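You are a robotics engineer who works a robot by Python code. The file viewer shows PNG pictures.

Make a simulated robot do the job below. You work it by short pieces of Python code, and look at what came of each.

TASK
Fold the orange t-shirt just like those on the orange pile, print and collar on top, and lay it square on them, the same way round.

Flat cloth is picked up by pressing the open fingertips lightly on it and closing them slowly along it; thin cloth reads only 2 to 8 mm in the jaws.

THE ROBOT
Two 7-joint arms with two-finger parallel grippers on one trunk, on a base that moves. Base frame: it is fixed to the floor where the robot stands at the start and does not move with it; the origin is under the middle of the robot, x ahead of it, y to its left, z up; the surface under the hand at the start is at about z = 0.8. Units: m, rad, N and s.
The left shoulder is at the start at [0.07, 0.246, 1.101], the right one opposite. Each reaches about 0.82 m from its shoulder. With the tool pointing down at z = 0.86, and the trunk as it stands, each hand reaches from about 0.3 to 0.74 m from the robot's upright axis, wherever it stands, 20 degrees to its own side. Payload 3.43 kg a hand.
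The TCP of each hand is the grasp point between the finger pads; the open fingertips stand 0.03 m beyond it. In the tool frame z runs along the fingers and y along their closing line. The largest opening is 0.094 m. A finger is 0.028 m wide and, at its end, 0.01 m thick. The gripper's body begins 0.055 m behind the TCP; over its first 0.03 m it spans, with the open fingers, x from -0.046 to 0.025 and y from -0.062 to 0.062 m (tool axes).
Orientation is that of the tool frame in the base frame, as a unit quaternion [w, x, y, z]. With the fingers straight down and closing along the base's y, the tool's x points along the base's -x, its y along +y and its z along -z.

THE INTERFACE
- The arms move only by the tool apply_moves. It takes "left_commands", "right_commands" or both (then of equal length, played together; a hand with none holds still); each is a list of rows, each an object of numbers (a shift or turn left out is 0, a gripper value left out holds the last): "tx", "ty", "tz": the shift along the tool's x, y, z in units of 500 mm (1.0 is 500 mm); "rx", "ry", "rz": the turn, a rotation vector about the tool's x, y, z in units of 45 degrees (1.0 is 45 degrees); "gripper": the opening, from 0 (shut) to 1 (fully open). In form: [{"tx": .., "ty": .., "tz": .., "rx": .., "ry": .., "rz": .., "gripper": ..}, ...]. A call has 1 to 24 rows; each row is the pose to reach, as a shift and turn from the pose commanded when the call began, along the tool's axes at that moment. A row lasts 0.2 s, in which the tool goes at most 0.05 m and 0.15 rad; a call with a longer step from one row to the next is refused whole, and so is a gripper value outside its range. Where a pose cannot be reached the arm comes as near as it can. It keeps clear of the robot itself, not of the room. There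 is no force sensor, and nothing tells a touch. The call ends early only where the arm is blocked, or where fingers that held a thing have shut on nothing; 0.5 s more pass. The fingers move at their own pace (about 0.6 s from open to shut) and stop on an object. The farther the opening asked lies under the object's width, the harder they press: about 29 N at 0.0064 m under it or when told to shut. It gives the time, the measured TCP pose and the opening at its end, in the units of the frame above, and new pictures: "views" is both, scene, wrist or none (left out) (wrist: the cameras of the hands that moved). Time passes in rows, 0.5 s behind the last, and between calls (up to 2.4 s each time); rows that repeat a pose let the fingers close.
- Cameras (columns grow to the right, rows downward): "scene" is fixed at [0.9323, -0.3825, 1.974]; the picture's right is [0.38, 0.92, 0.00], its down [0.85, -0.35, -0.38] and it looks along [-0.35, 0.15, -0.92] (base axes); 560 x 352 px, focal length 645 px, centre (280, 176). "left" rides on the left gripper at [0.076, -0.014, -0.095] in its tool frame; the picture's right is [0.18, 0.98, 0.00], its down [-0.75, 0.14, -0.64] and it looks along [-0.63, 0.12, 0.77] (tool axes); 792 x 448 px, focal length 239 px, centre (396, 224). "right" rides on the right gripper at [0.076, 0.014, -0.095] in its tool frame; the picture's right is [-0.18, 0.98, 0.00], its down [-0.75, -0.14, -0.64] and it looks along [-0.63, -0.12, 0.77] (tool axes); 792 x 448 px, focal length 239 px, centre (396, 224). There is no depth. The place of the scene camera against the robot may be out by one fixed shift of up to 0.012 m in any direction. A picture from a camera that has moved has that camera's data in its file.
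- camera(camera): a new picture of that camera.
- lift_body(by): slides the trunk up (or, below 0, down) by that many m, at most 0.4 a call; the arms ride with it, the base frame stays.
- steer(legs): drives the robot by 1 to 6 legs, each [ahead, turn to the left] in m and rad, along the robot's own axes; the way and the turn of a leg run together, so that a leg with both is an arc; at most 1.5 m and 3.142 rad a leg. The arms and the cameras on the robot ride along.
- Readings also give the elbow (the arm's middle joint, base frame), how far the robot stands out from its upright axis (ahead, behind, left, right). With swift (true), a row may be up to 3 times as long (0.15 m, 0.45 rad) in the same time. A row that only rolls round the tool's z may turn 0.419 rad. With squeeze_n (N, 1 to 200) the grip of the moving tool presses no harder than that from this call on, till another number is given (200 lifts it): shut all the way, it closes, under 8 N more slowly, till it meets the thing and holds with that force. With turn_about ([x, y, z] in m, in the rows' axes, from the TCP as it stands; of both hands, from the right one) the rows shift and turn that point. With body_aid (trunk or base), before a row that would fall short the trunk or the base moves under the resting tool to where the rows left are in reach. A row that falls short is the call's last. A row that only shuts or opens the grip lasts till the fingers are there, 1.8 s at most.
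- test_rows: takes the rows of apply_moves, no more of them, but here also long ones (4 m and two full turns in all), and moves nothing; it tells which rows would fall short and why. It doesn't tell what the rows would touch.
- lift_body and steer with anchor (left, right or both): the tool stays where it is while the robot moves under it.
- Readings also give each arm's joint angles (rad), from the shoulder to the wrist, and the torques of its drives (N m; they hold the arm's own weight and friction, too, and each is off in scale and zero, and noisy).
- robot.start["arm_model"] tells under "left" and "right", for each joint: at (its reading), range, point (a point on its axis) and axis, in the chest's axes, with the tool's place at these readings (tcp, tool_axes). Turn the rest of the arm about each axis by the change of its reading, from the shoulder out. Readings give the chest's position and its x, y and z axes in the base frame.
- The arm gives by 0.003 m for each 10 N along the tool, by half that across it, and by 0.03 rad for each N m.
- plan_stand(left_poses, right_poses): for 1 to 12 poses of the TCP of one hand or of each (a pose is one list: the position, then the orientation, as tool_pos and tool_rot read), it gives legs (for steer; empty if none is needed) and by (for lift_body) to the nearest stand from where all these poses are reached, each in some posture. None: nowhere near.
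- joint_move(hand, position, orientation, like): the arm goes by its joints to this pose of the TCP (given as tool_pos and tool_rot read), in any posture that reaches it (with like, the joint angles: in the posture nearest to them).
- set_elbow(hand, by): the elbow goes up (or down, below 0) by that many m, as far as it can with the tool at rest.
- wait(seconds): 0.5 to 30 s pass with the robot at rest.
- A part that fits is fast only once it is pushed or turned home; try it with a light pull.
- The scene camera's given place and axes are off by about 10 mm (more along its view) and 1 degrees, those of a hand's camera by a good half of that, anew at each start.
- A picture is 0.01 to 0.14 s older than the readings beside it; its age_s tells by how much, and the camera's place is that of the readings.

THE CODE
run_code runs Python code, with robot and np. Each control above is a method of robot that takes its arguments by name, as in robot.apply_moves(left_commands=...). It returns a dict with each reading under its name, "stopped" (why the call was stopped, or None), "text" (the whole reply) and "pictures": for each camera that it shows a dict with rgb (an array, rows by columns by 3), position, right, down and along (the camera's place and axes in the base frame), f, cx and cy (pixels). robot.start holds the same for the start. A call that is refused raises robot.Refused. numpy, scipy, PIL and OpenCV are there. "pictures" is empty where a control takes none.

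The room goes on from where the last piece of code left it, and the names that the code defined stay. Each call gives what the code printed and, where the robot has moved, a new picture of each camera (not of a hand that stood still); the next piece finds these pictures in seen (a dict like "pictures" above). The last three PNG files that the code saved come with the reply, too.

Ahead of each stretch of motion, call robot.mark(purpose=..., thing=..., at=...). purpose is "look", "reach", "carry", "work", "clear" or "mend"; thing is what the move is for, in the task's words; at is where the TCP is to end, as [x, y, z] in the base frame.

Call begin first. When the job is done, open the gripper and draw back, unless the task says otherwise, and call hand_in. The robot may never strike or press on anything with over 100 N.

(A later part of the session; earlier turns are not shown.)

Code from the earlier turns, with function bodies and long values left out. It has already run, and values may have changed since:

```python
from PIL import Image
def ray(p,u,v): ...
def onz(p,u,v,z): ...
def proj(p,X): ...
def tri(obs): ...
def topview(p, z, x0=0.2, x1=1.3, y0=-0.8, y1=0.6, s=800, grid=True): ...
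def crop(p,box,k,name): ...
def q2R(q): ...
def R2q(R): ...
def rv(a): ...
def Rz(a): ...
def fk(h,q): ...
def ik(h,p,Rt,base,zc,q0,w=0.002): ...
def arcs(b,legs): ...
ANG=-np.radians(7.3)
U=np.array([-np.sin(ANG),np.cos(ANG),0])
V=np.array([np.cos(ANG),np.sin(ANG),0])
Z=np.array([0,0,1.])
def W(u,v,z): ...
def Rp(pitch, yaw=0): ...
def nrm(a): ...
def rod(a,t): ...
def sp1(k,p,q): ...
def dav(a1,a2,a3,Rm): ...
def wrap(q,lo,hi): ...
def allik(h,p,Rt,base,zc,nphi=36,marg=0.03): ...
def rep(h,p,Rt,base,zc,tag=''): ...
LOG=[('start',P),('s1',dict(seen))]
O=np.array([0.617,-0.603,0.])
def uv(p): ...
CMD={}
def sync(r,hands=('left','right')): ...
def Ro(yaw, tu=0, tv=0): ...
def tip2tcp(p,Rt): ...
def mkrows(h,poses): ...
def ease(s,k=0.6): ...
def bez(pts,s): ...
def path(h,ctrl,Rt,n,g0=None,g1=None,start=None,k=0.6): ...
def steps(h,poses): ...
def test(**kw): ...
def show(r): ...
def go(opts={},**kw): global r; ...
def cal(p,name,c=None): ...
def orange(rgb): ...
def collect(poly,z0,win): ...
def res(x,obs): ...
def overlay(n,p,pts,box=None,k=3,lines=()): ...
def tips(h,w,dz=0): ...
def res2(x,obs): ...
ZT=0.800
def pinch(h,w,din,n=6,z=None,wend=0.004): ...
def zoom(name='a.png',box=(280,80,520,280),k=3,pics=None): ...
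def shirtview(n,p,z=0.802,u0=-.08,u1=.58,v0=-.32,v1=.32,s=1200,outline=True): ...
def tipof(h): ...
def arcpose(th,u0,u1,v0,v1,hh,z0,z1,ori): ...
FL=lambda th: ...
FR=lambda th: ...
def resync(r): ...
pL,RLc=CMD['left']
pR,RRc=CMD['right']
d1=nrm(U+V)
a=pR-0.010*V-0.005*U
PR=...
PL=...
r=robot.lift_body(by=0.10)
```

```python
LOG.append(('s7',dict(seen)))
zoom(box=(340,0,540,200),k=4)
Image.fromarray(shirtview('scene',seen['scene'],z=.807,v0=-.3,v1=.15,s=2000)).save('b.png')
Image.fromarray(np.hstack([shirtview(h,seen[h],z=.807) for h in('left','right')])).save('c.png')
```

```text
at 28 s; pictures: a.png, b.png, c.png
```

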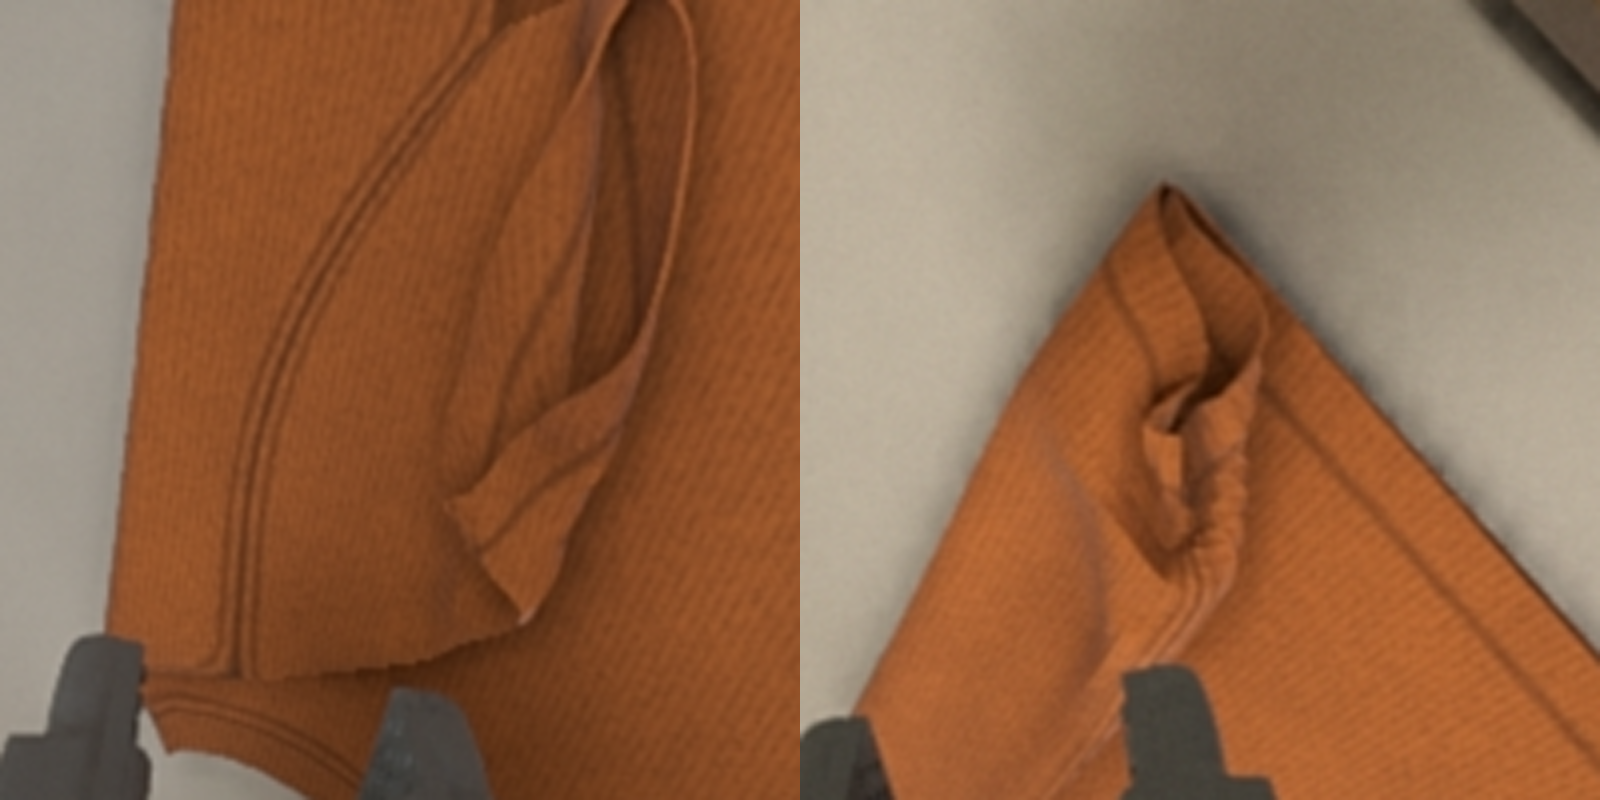

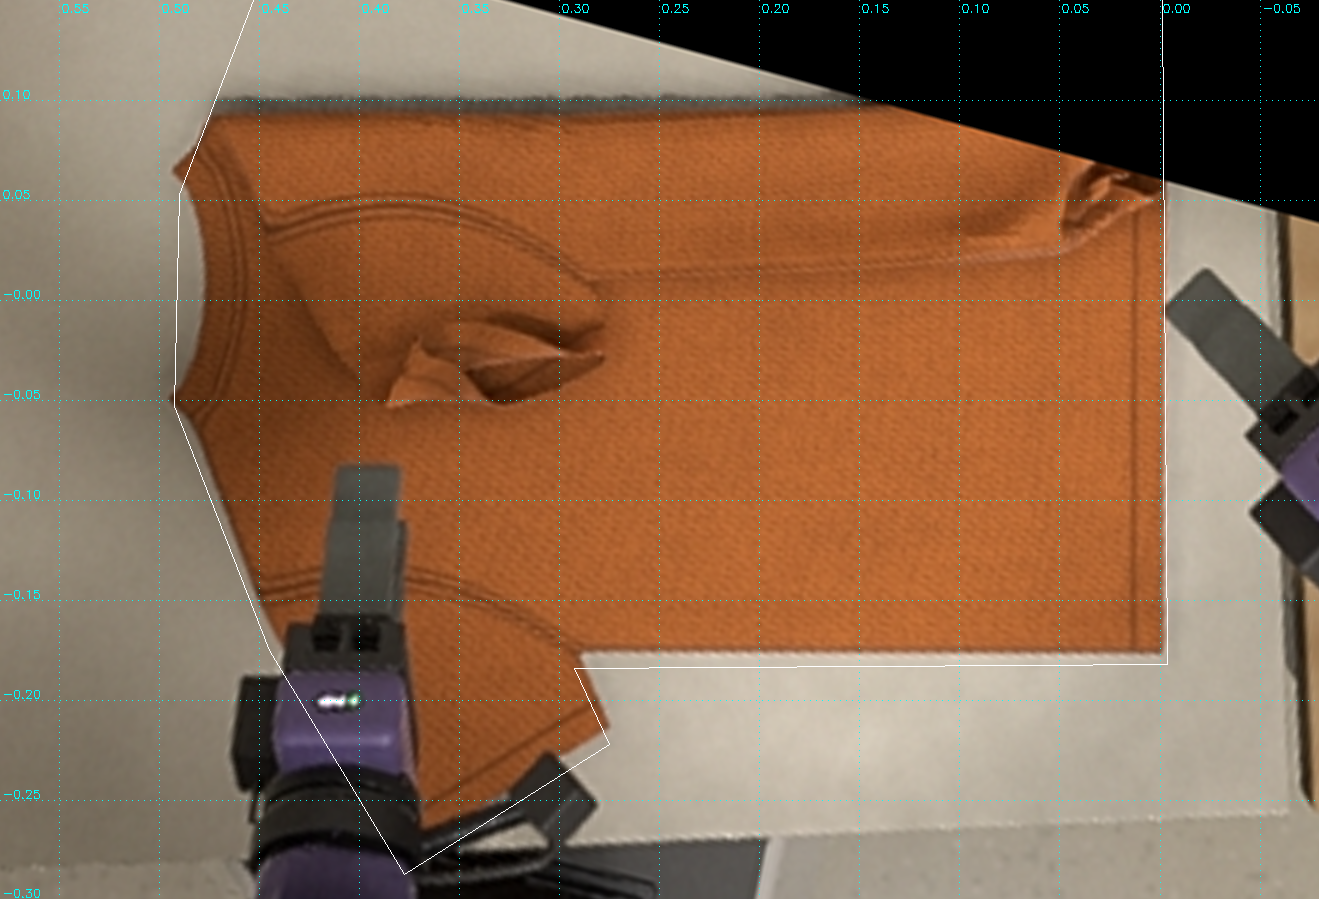

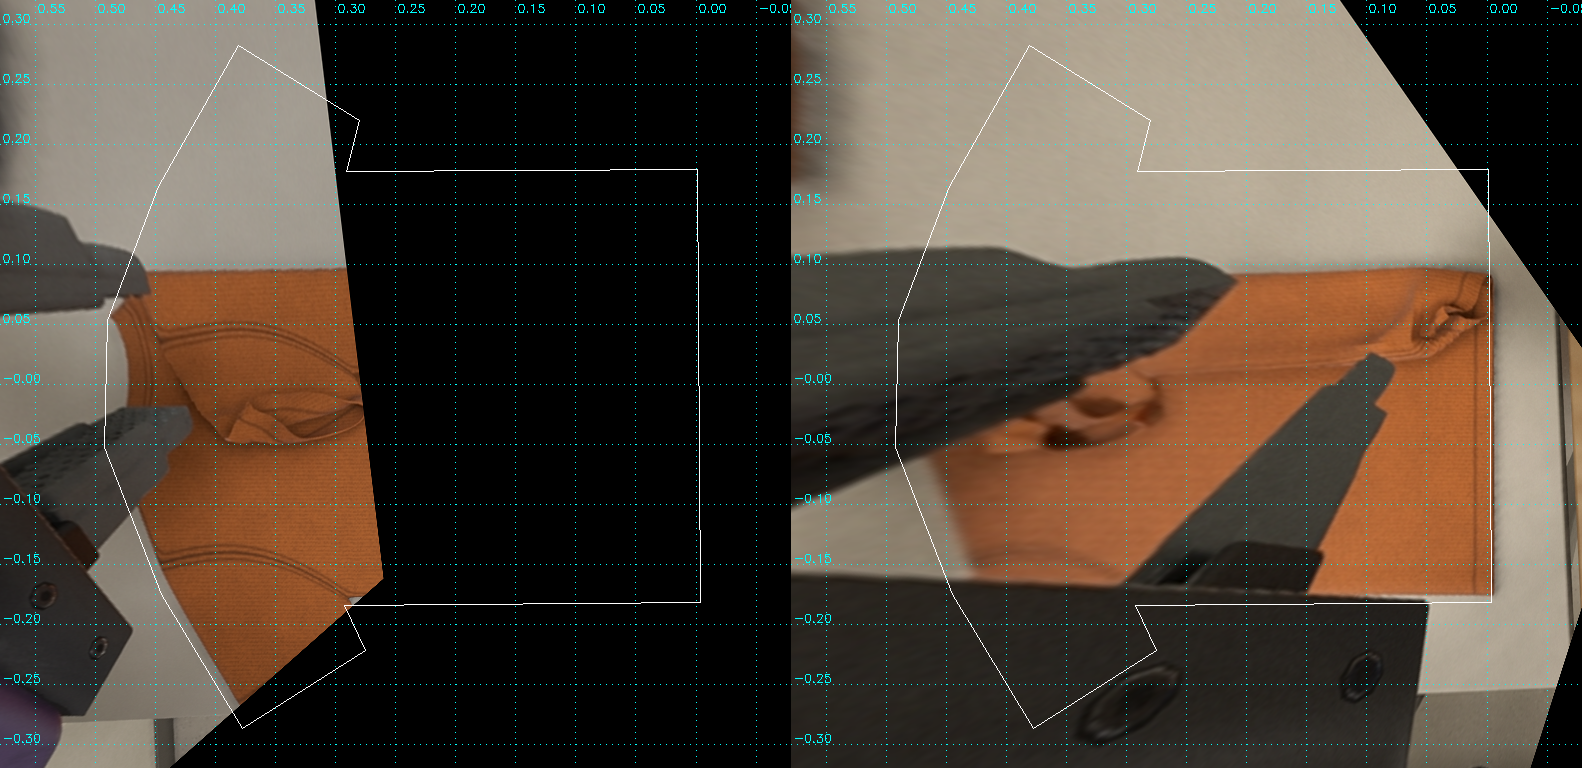

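```python
def edge2tcp(p,Rt,w,side=1,t=0.01): return np.asarray(p,float)-Rt@np.array([0,side*(w/2+t),0.03])
RLs=Ro(102,5,22);RRs=Ro(135,17,17)
wl=0.034
l0=edge2tcp(W(0.372,0.018,0.811),RLs,wl);l1=edge2tcp(W(0.345,-0.09,0.8065),RLs,wl)
r0=edge2tcp(W(0.062,0.082,0.811),RRs,wl);r1=edge2tcp(W(-0.008,0.006,0.8065),RRs,wl)
PL=path('left',[l0+0.07*Z+0.01*V,l0+0.02*Z+0.01*V,l0],RLs,8);PR=path('right',[r0+0.07*Z,r0+0.02*Z+0.005*d1,r0],RRs,8)
PL+=path('left',[l1],RLs,8,start=PL[-1][:2],k=.3);PR+=path('right',[r1],RRs,8,start=PR[-1][:2],k=.3)
# then on to above the near corners
WL,WR=0.042,0.042
RL=Ro(90);RR=Ro(135)
pl=tip2tcp(W(0.379,-0.281+0.016+WL/2,ZT+0.04),RL)
dd=(-0.003+WR/2)/np.sqrt(2)
pr=tip2tcp(W(-0.002+dd,-0.176+dd,ZT+0.04),RR)
PL+=path('left',[l1+0.04*Z-0.03*V,pl],RL,8,wl,WL,start=PL[-1][:2]);PR+=path('right',[r1+0.04*Z-0.02*d1,pr],RR,8,wl,WR,start=PR[-1][:2])
test(left=PL,right=PR)
```

```text
left 24 max step (np.float64(0.035), 0.071)
right 24 max step (np.float64(0.036), 0.067)
every row is in reach
at 28 s; pictures: scene
```

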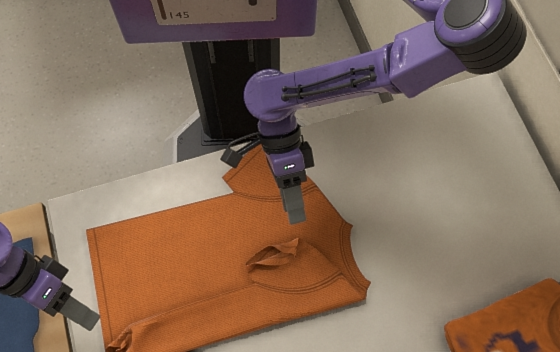

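```python
robot.mark(purpose='work',thing='curled cuff and hem corner of the orange t-shirt (smooth flat)',at=[float(a) for a in l1.round(3)])
r=go(left=PL[:16],right=PR[:16])
```

```text
t 31.5 stopped None base [0.1693, -0.189, -0.345] chest z 1.1997
left [0.584, -0.2473, 0.8454] err mm [-1.   1.2  0.8] rad [ 0.001 -0.002  0.002] w 0.0344 
   q [1.724, 0.33, 0.876, 2.037, 0.646, 1.4, 0.349] tau [12.7, 1.06, 5.63, 0.31, -0.29, -0.07, 0.07] elbow [0.61, -0.006, 1.224]
right [0.6306, -0.6036, 0.846] err mm [-1.2  0.5  1.1] rad [0.    0.001 0.003] w 0.0336 
   q [1.951, 0.503, 0.354, 1.496, -0.168, -0.44, -2.574] tau [16.82, -0.96, 4.44, -3.55, 0.01, 0.17, 0.02] elbow [0.346, -0.65, 1.27]
at 31 s; pictures: scene, right, left
```

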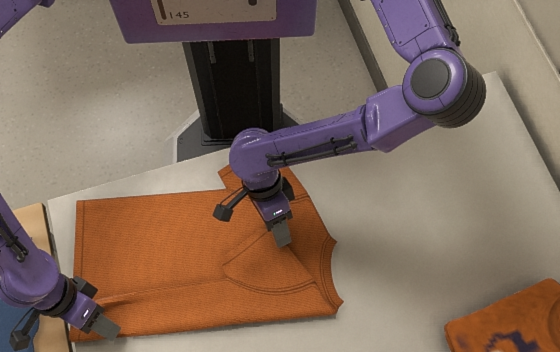

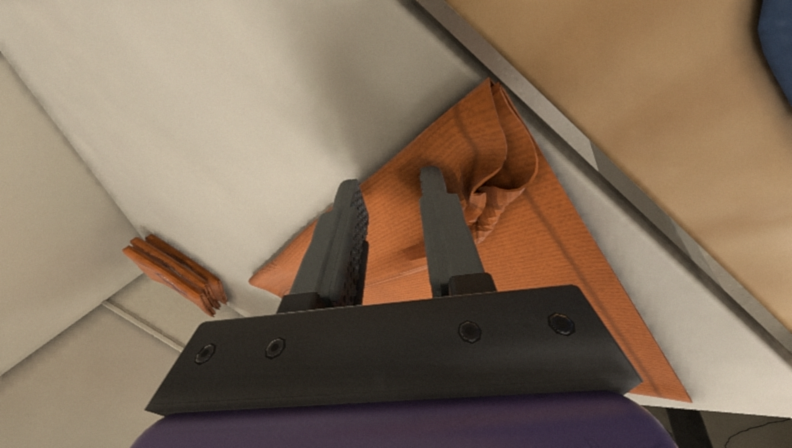

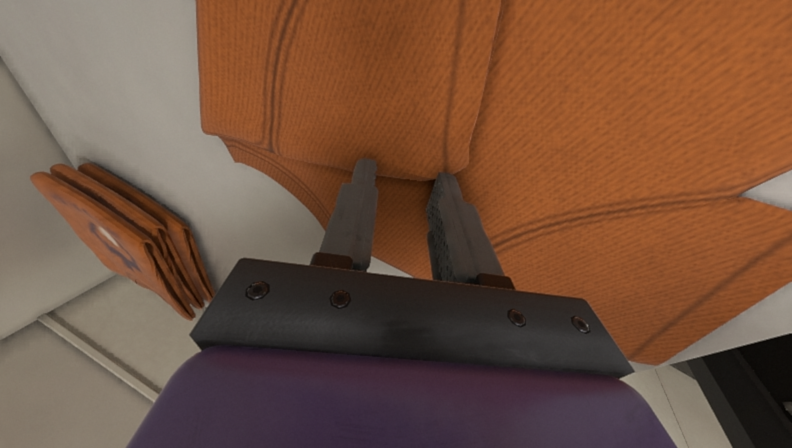

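```python
LOG.append(('s8',dict(seen)))
zoom(box=(360,60,560,260),k=4)
Image.fromarray(shirtview('scene',seen['scene'],z=.805,u0=-.12,u1=.54,v0=-.36,v1=.12,s=2000)).save('b.png')
Image.fromarray(np.hstack([shirtview(h,seen[h],z=.805,u0=-.12,u1=.54,v0=-.36,v1=.12) for h in('left','right')])).save('c.png')
```

```text
at 31 s; pictures: a.png, b.png, c.png
```

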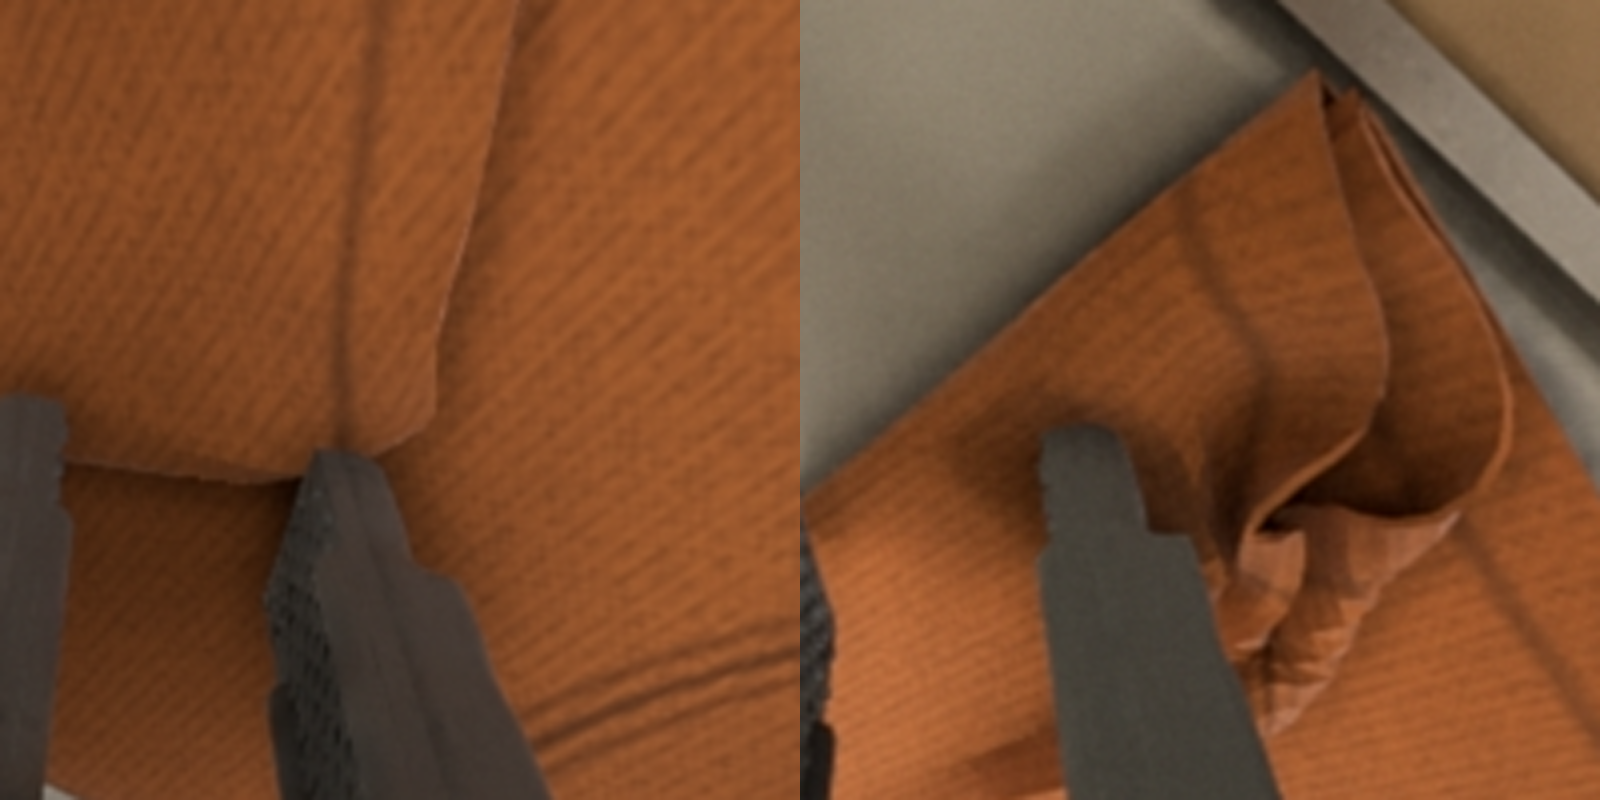

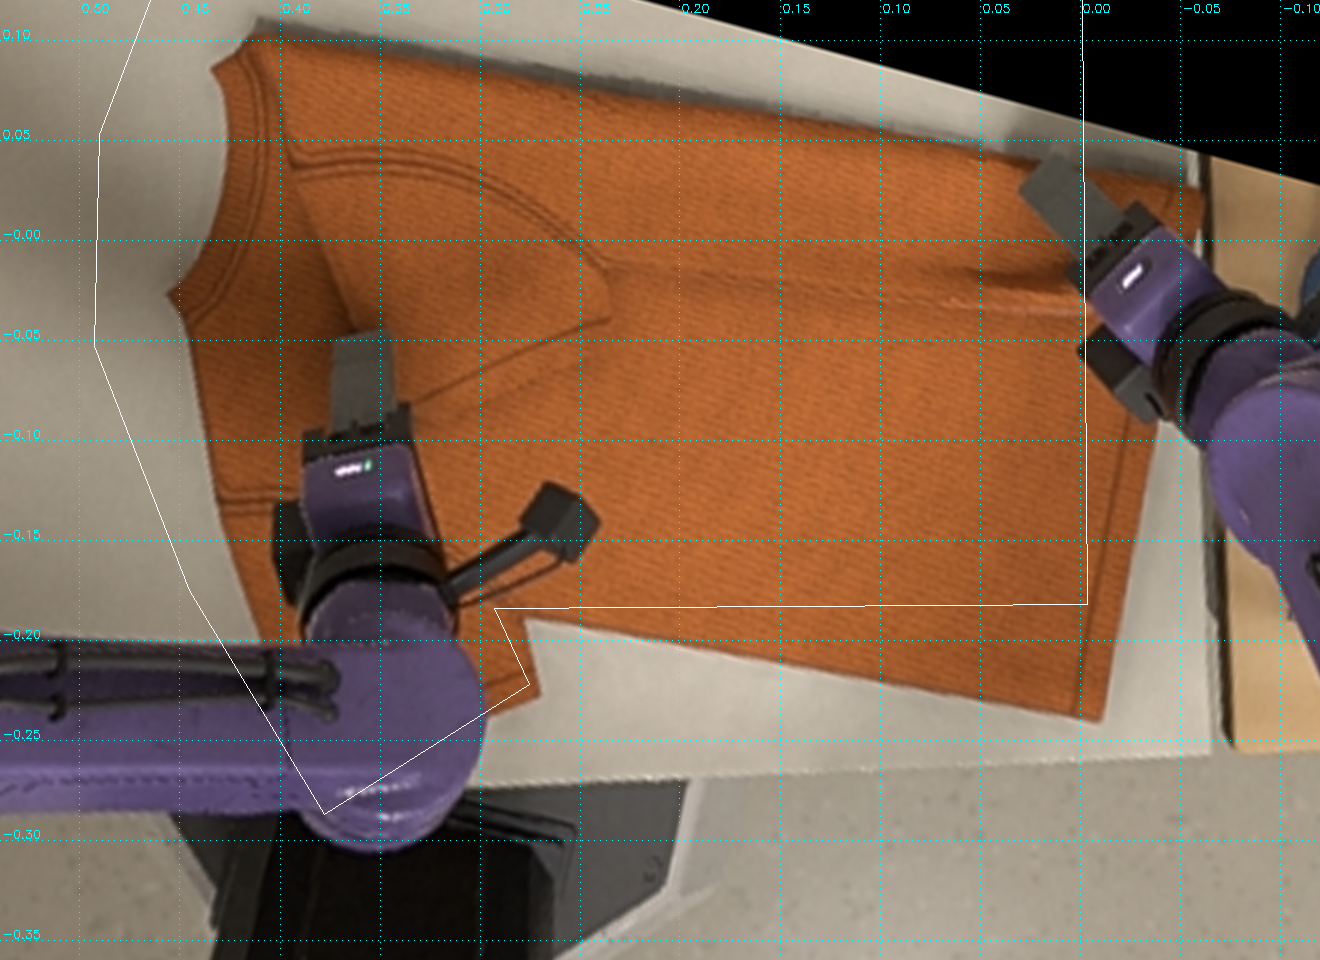

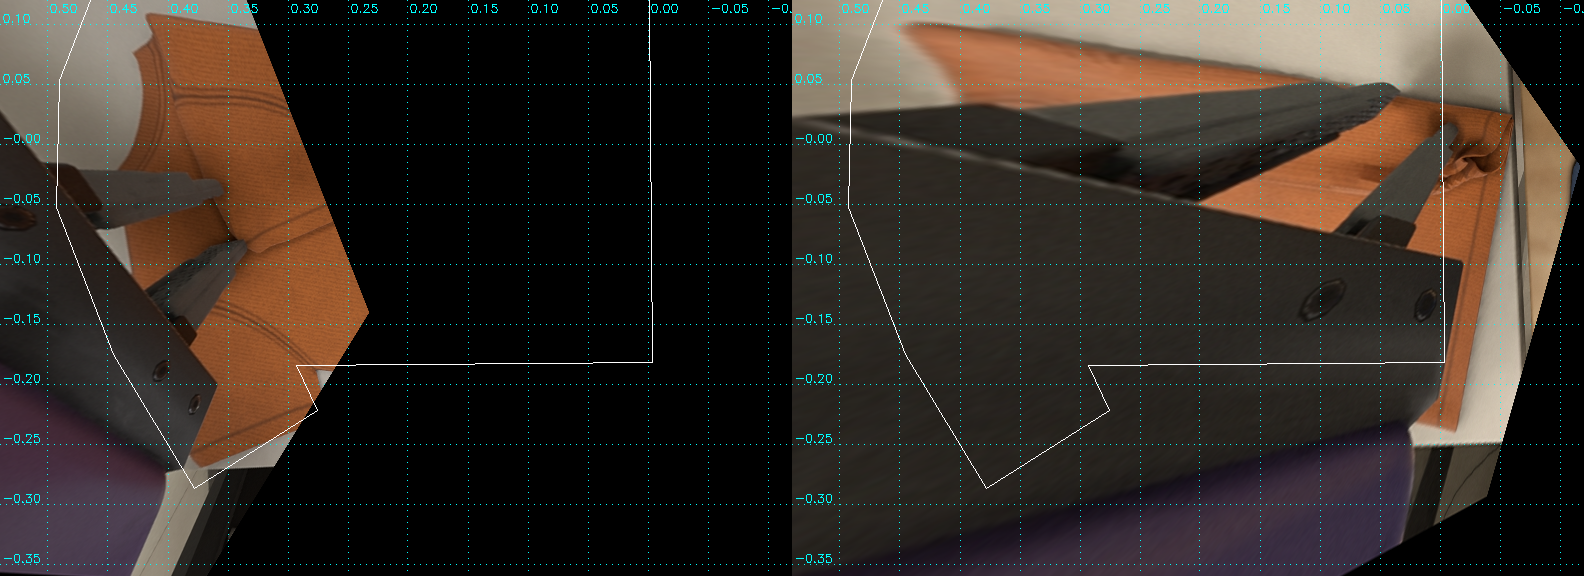

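```python
pL,RLc=CMD['left'];pR,RRc=CMD['right']
a=pR+0.025*U+0.042*V
PR=[(pR,RRc,None)]*2+path('right',[a],RRc,6)
PL=path('left',[pL+0.03*Z-0.005*V],RLc,3);PL+=[PL[-1]]*5
robot.mark(purpose='mend',thing='orange t-shirt (draw back from the table edge, flatten hem corner)',at=[float(x_) for x_ in a.round(3)])
dsw=nrm(-0.6*U-0.8*V)
PR+=[(a+0.0075*Z,RRc,None)]*2+path('right',[a+0.0075*Z+0.04*dsw,a+0.004*Z+0.058*dsw],RRc,6,start=(a+0.0075*Z,RRc),k=.3)
PL+=[PL[-1]]*8
r=go(left=PL,right=PR)
```

```text
t 35.0 stopped None base [0.1693, -0.189, -0.345] chest z 1.1997
left [0.5794, -0.2466, 0.8751] err mm [-0.6  1.2  0.5] rad [ 0.001 -0.002  0.002] w 0.0344 
   q [1.794, 0.353, 0.909, 2.101, 0.696, 1.436, 0.323] tau [13.02, 0.87, 5.62, -0.06, -0.32, -0.11, 0.03] elbow [0.608, 0.001, 1.244]
right [0.6251, -0.613, 0.8494] err mm [-1.1  0.3  0.5] rad [-0.002  0.002  0.003] w 0.0336 
   q [1.963, 0.536, 0.353, 1.506, -0.192, -0.456, -2.571] tau [17.04, -1.14, 4.61, -2.99, 0.02, 0.29, -0.01] elbow [0.338, -0.656, 1.271]
at 35 s; pictures: scene, right, left
```

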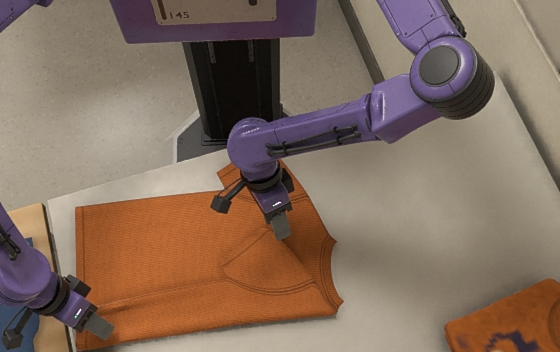

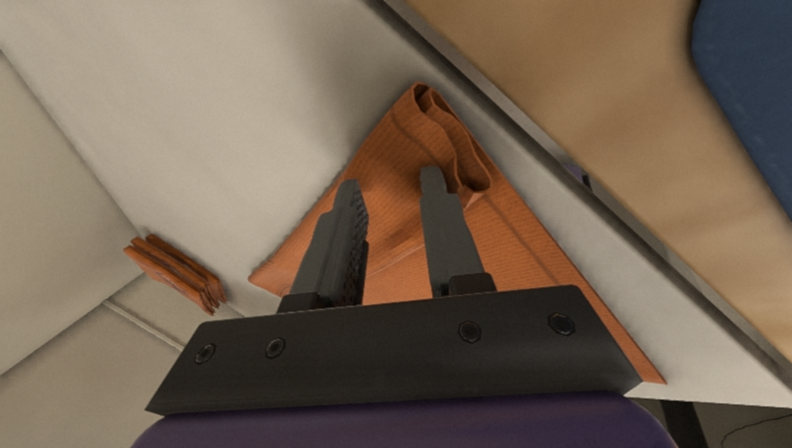

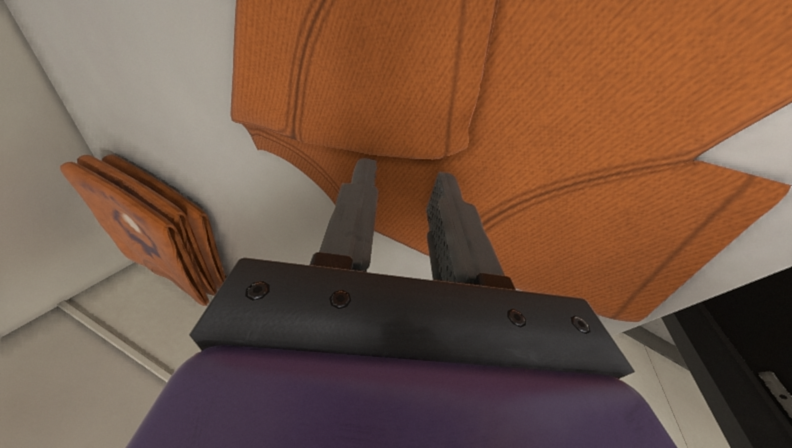

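```python
LOG.append(('s9',dict(seen)))
crop(seen['right'],(340,60,540,260),5,'a.png')
Image.fromarray(shirtview('scene',seen['scene'],z=.805,u0=-.12,u1=.54,v0=-.36,v1=.12,s=2000,outline=False)).save('b.png')
Image.fromarray(np.hstack([shirtview(h,seen[h],z=.805,u0=-.12,u1=.54,v0=-.36,v1=.12,outline=False) for h in('left','right')])).save('c.png')
```

```text
at 35 s; pictures: a.png, b.png, c.png
```

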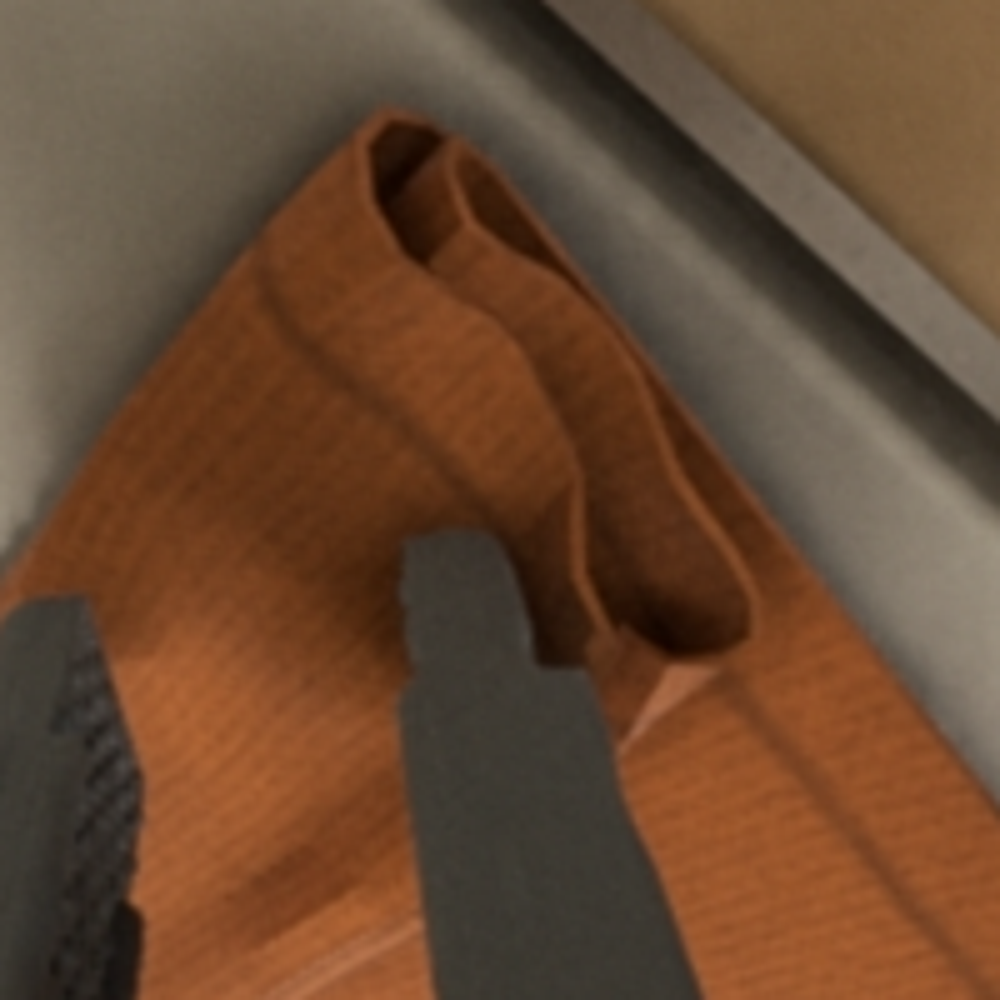

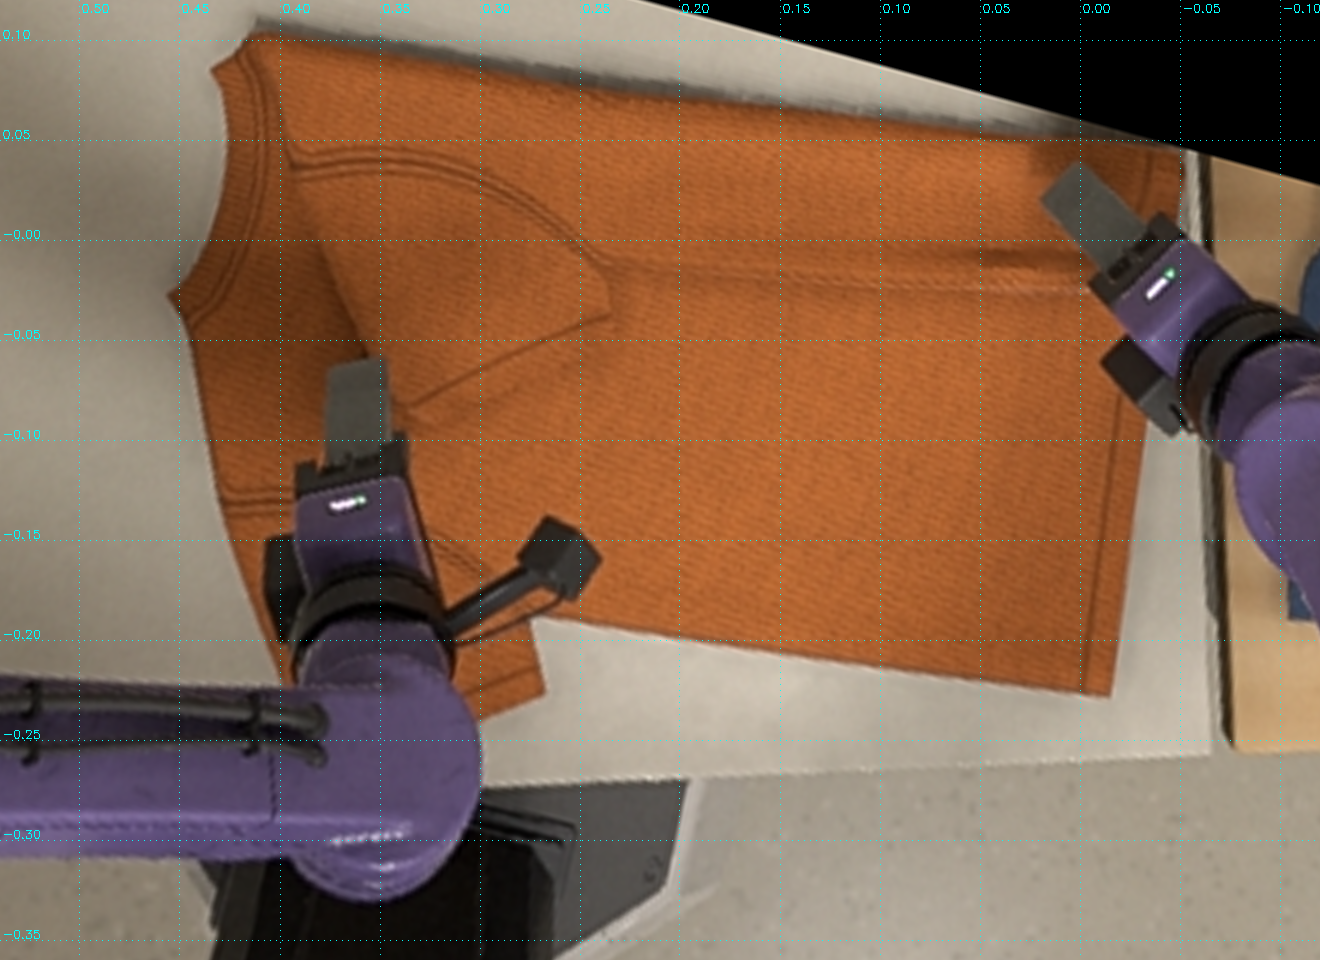

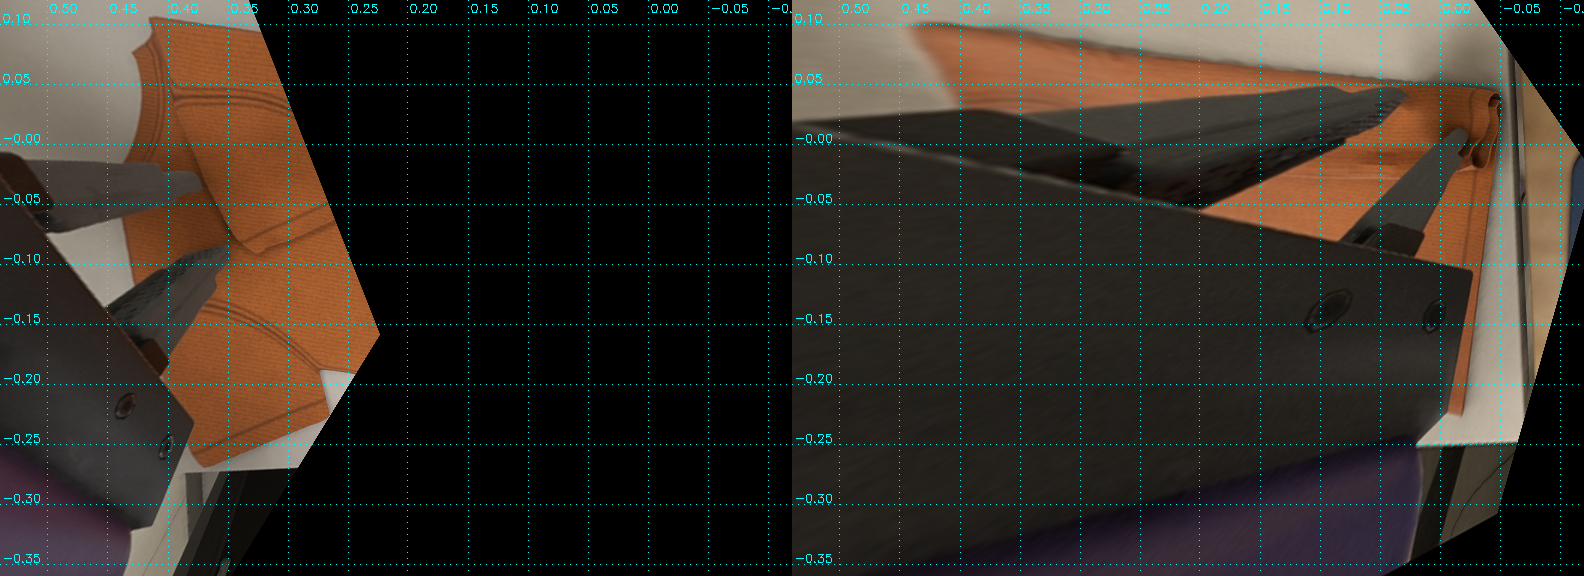

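```python
tipN=W(0.370,-0.268,0);hemN=W(-0.015,-0.228,0);nk=W(0.4455,0.0295,0)
dsw=nrm(-0.35*U-0.93*V)
def setframe(o,ang):
    global O,ANG,U,V
    O=np.array([o[0],o[1],0.]);ANG=ang;U=np.array([-np.sin(ANG),np.cos(ANG),0]);V=np.array([np.cos(ANG),np.sin(ANG),0])
setframe(O,np.radians(-15.0));o=hemN+0.181*V;dv=nk-o;setframe(o,-np.arctan2(dv[0],dv[1]));print(O,np.degrees(ANG),uv(tipN),uv(hemN),uv(nk))
d1=nrm(U+V)
WL,WR=0.038,0.034
RL=Ro(92);RR=Ro(135)
pl=tip2tcp(tipN+V*(0.013+WL/2)+Z*(ZT+0.035),RL)
pr=tip2tcp(hemN+d1*(0.012+WR/2)+Z*(ZT+0.035),RR)
pL,RLc=CMD['left'];pR,RRc=CMD['right']
a=pR+0.028*dsw+0.001*Z
PR=[(pR+(a-pR)*s,RRc,None) for s in(.25,.6,1)]
PR+=path('right',[a+0.03*dsw+0.035*Z,pr+0.02*Z,pr],RR,9,0.034,WR,start=(a,RRc),k=.4)
PL=path('left',[pl+0.02*Z,pl],RL,12,0.034,WL)
test(left=PL,right=PR)
```

```text
[ 0.56377467 -0.63575393  0.        ] -16.45616247554186 [ 0.36912982 -0.28169534] [-0.00459959 -0.18094155] [ 4.91007772e-01 -1.04903662e-17]
left 12 max step (np.float64(0.022), 0.055)
right 12 max step (np.float64(0.035), 0.06)
every row is in reach
at 35 s; pictures: scene
```

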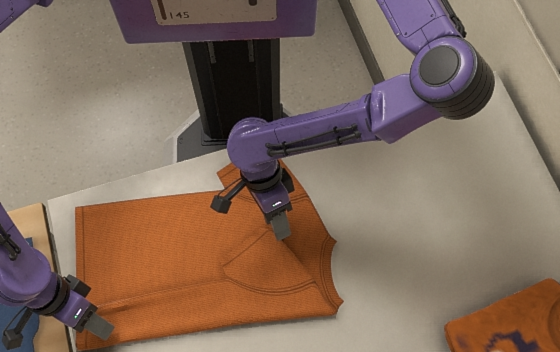

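```python
robot.mark(purpose='reach',thing='near sleeve and hem corner of the orange t-shirt',at=[float(x_) for x_ in (pl-0.035*Z).round(3)])
r=go({'views':'both'},left=PL,right=PR)
pics=r['pictures'];LOG.append(('s10',pics))
ims=[]
for h,w in(('left',WL),('right',WR)):
    ims.append(overlay(h,pics[h],[],(300,100,500,260),4,[(t,(0,255,255)) for t in tips(h,w)]+[(t,(255,0,255)) for t in tips(h,w,.802-(r[h+'_tool_pos'][2]-.03))]))
Image.fromarray(np.hstack(ims)).save('a.png')
Image.fromarray(shirtview('scene',pics['scene'],z=.805,u0=-.08,u1=.56,v0=-.32,v1=.16,s=2000,outline=False)).save('b.png')
```

```text
t 37.9 stopped None base [0.1693, -0.189, -0.345] chest z 1.1999
left [0.4283, -0.2091, 0.8649] err mm [-0.6  1.9 -0.1] rad [-0.001 -0.006  0.004] w 0.0375 
   q [1.689, 0.428, 0.949, 2.372, 0.845, 1.302, 0.161] tau [10.58, 1.61, 4.93, 2.27, -0.05, -0.2, 0.08] elbow [0.612, 0.021, 1.215]
right [0.413, -0.5743, 0.8657] err mm [-1.4  0.8  0.7] rad [-0.004 -0.002  0.   ] w 0.0336 
   q [2.368, 0.108, -0.084, 2.257, -0.175, -0.12, -2.318] tau [12.09, -1.33, 0.41, -1.52, -0.07, 0.17, 0.05] elbow [0.352, -0.549, 1.385]
at 38 s; pictures: scene, right, left, a.png, b.png
```

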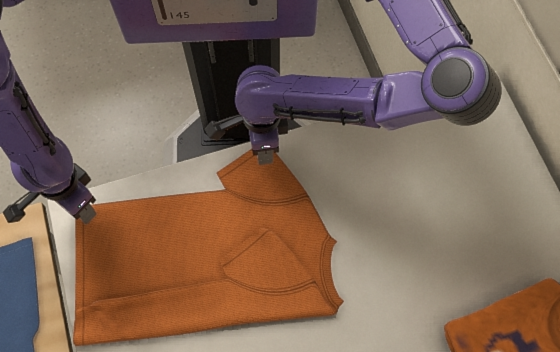

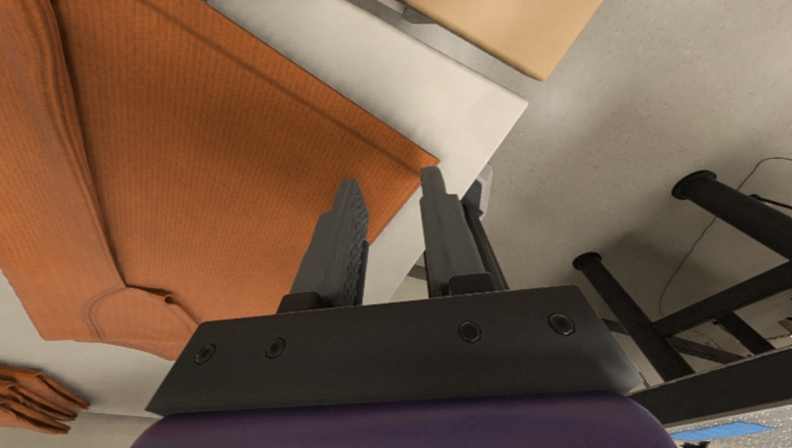

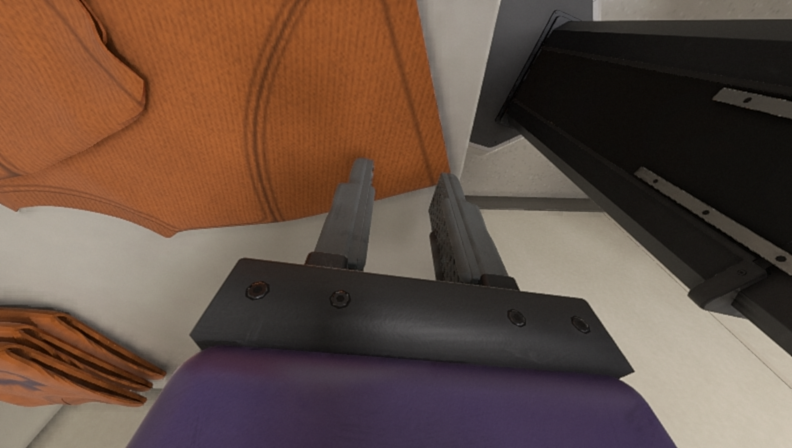

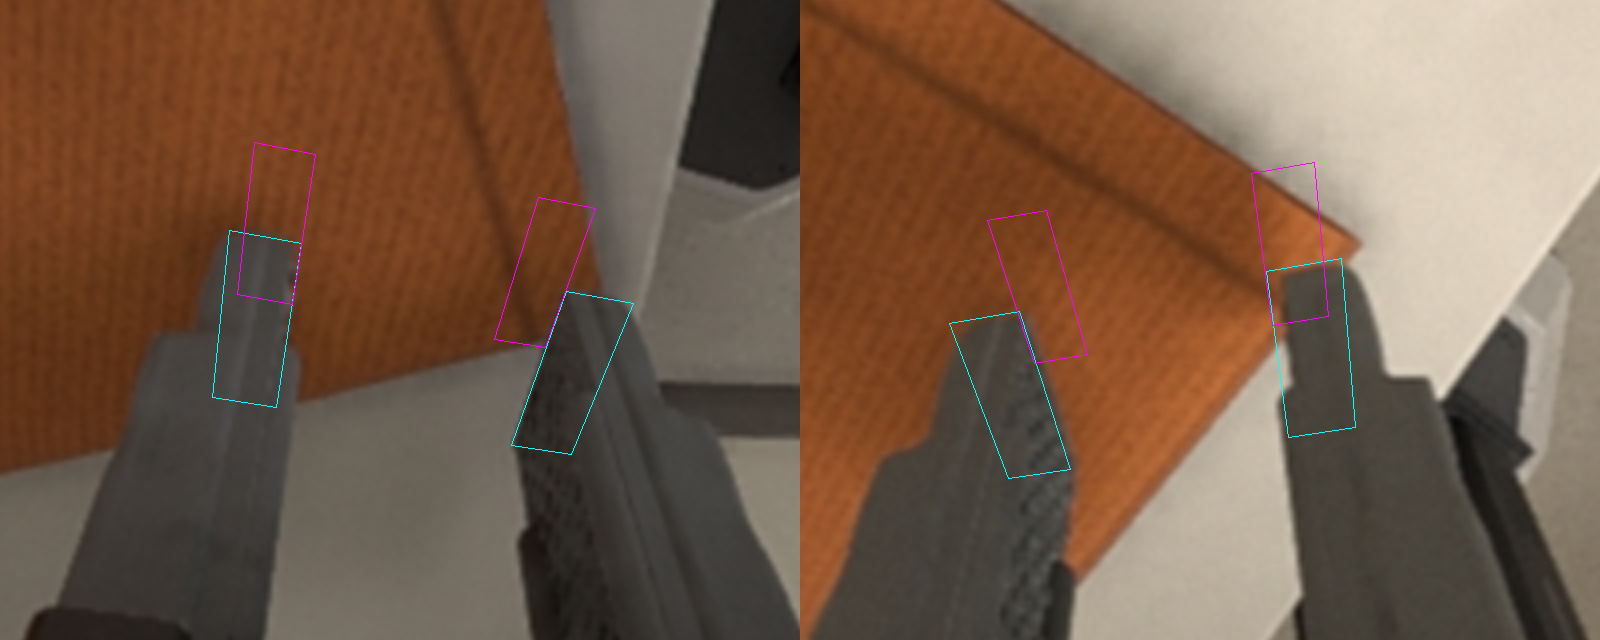

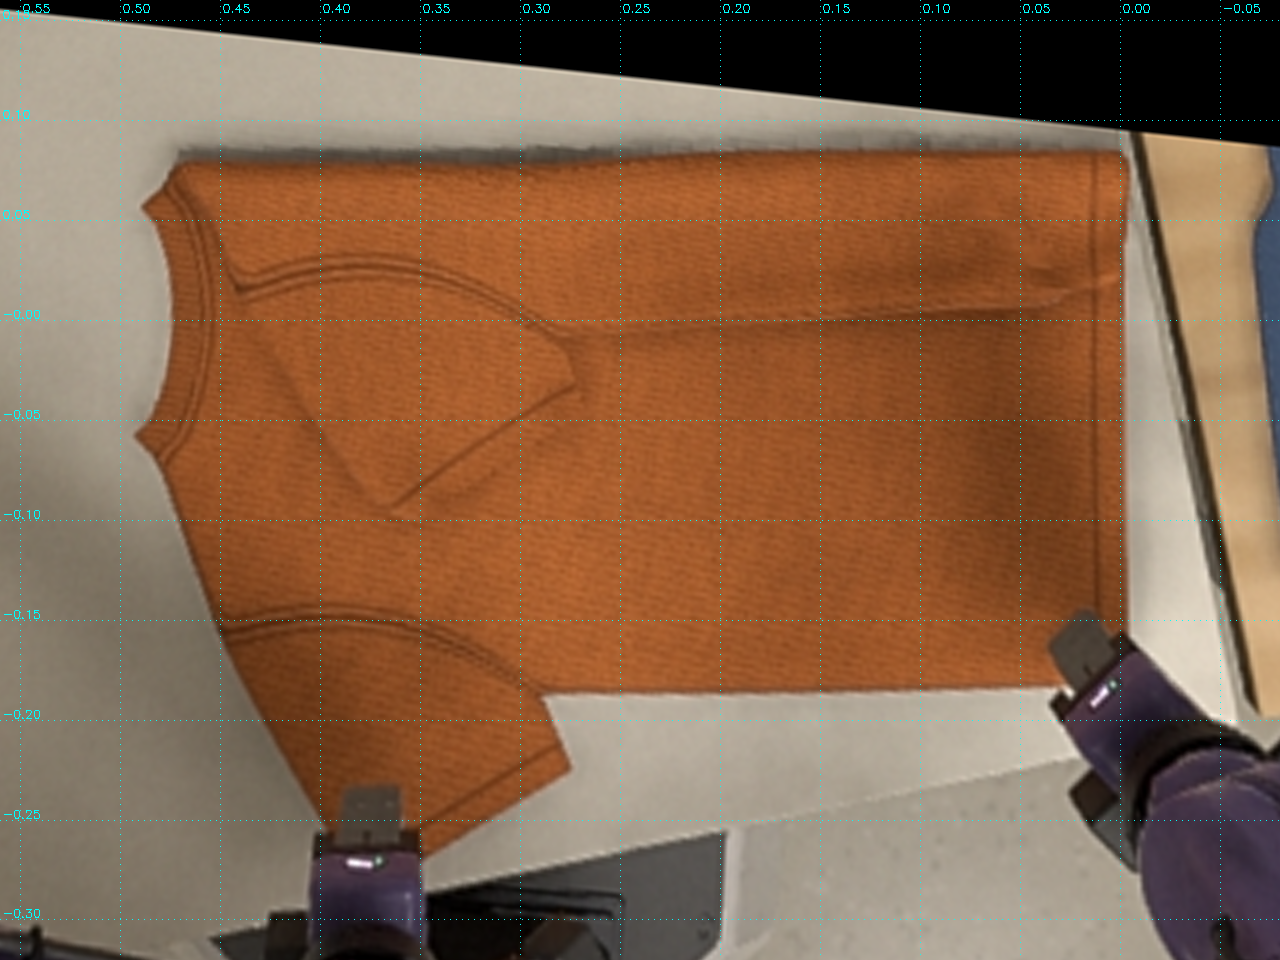

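```python
D=dict(LOG)
for zt in (0.855,0.862):
    ims=[topview(cal(D[k][n],n),zt,.8,1.15,-.12,.26,1200) for k,n in(('s2','left'),('s7','left'),('s9','left'),('start','scene'))]
    Image.fromarray(np.hstack(ims)).save(f'p{zt}.png')
crop(D['s9']['left'],(50,140,240,310),6,'a.png')
```

```text
at 38 s; pictures: p0.855.png, p0.862.png, a.png
```

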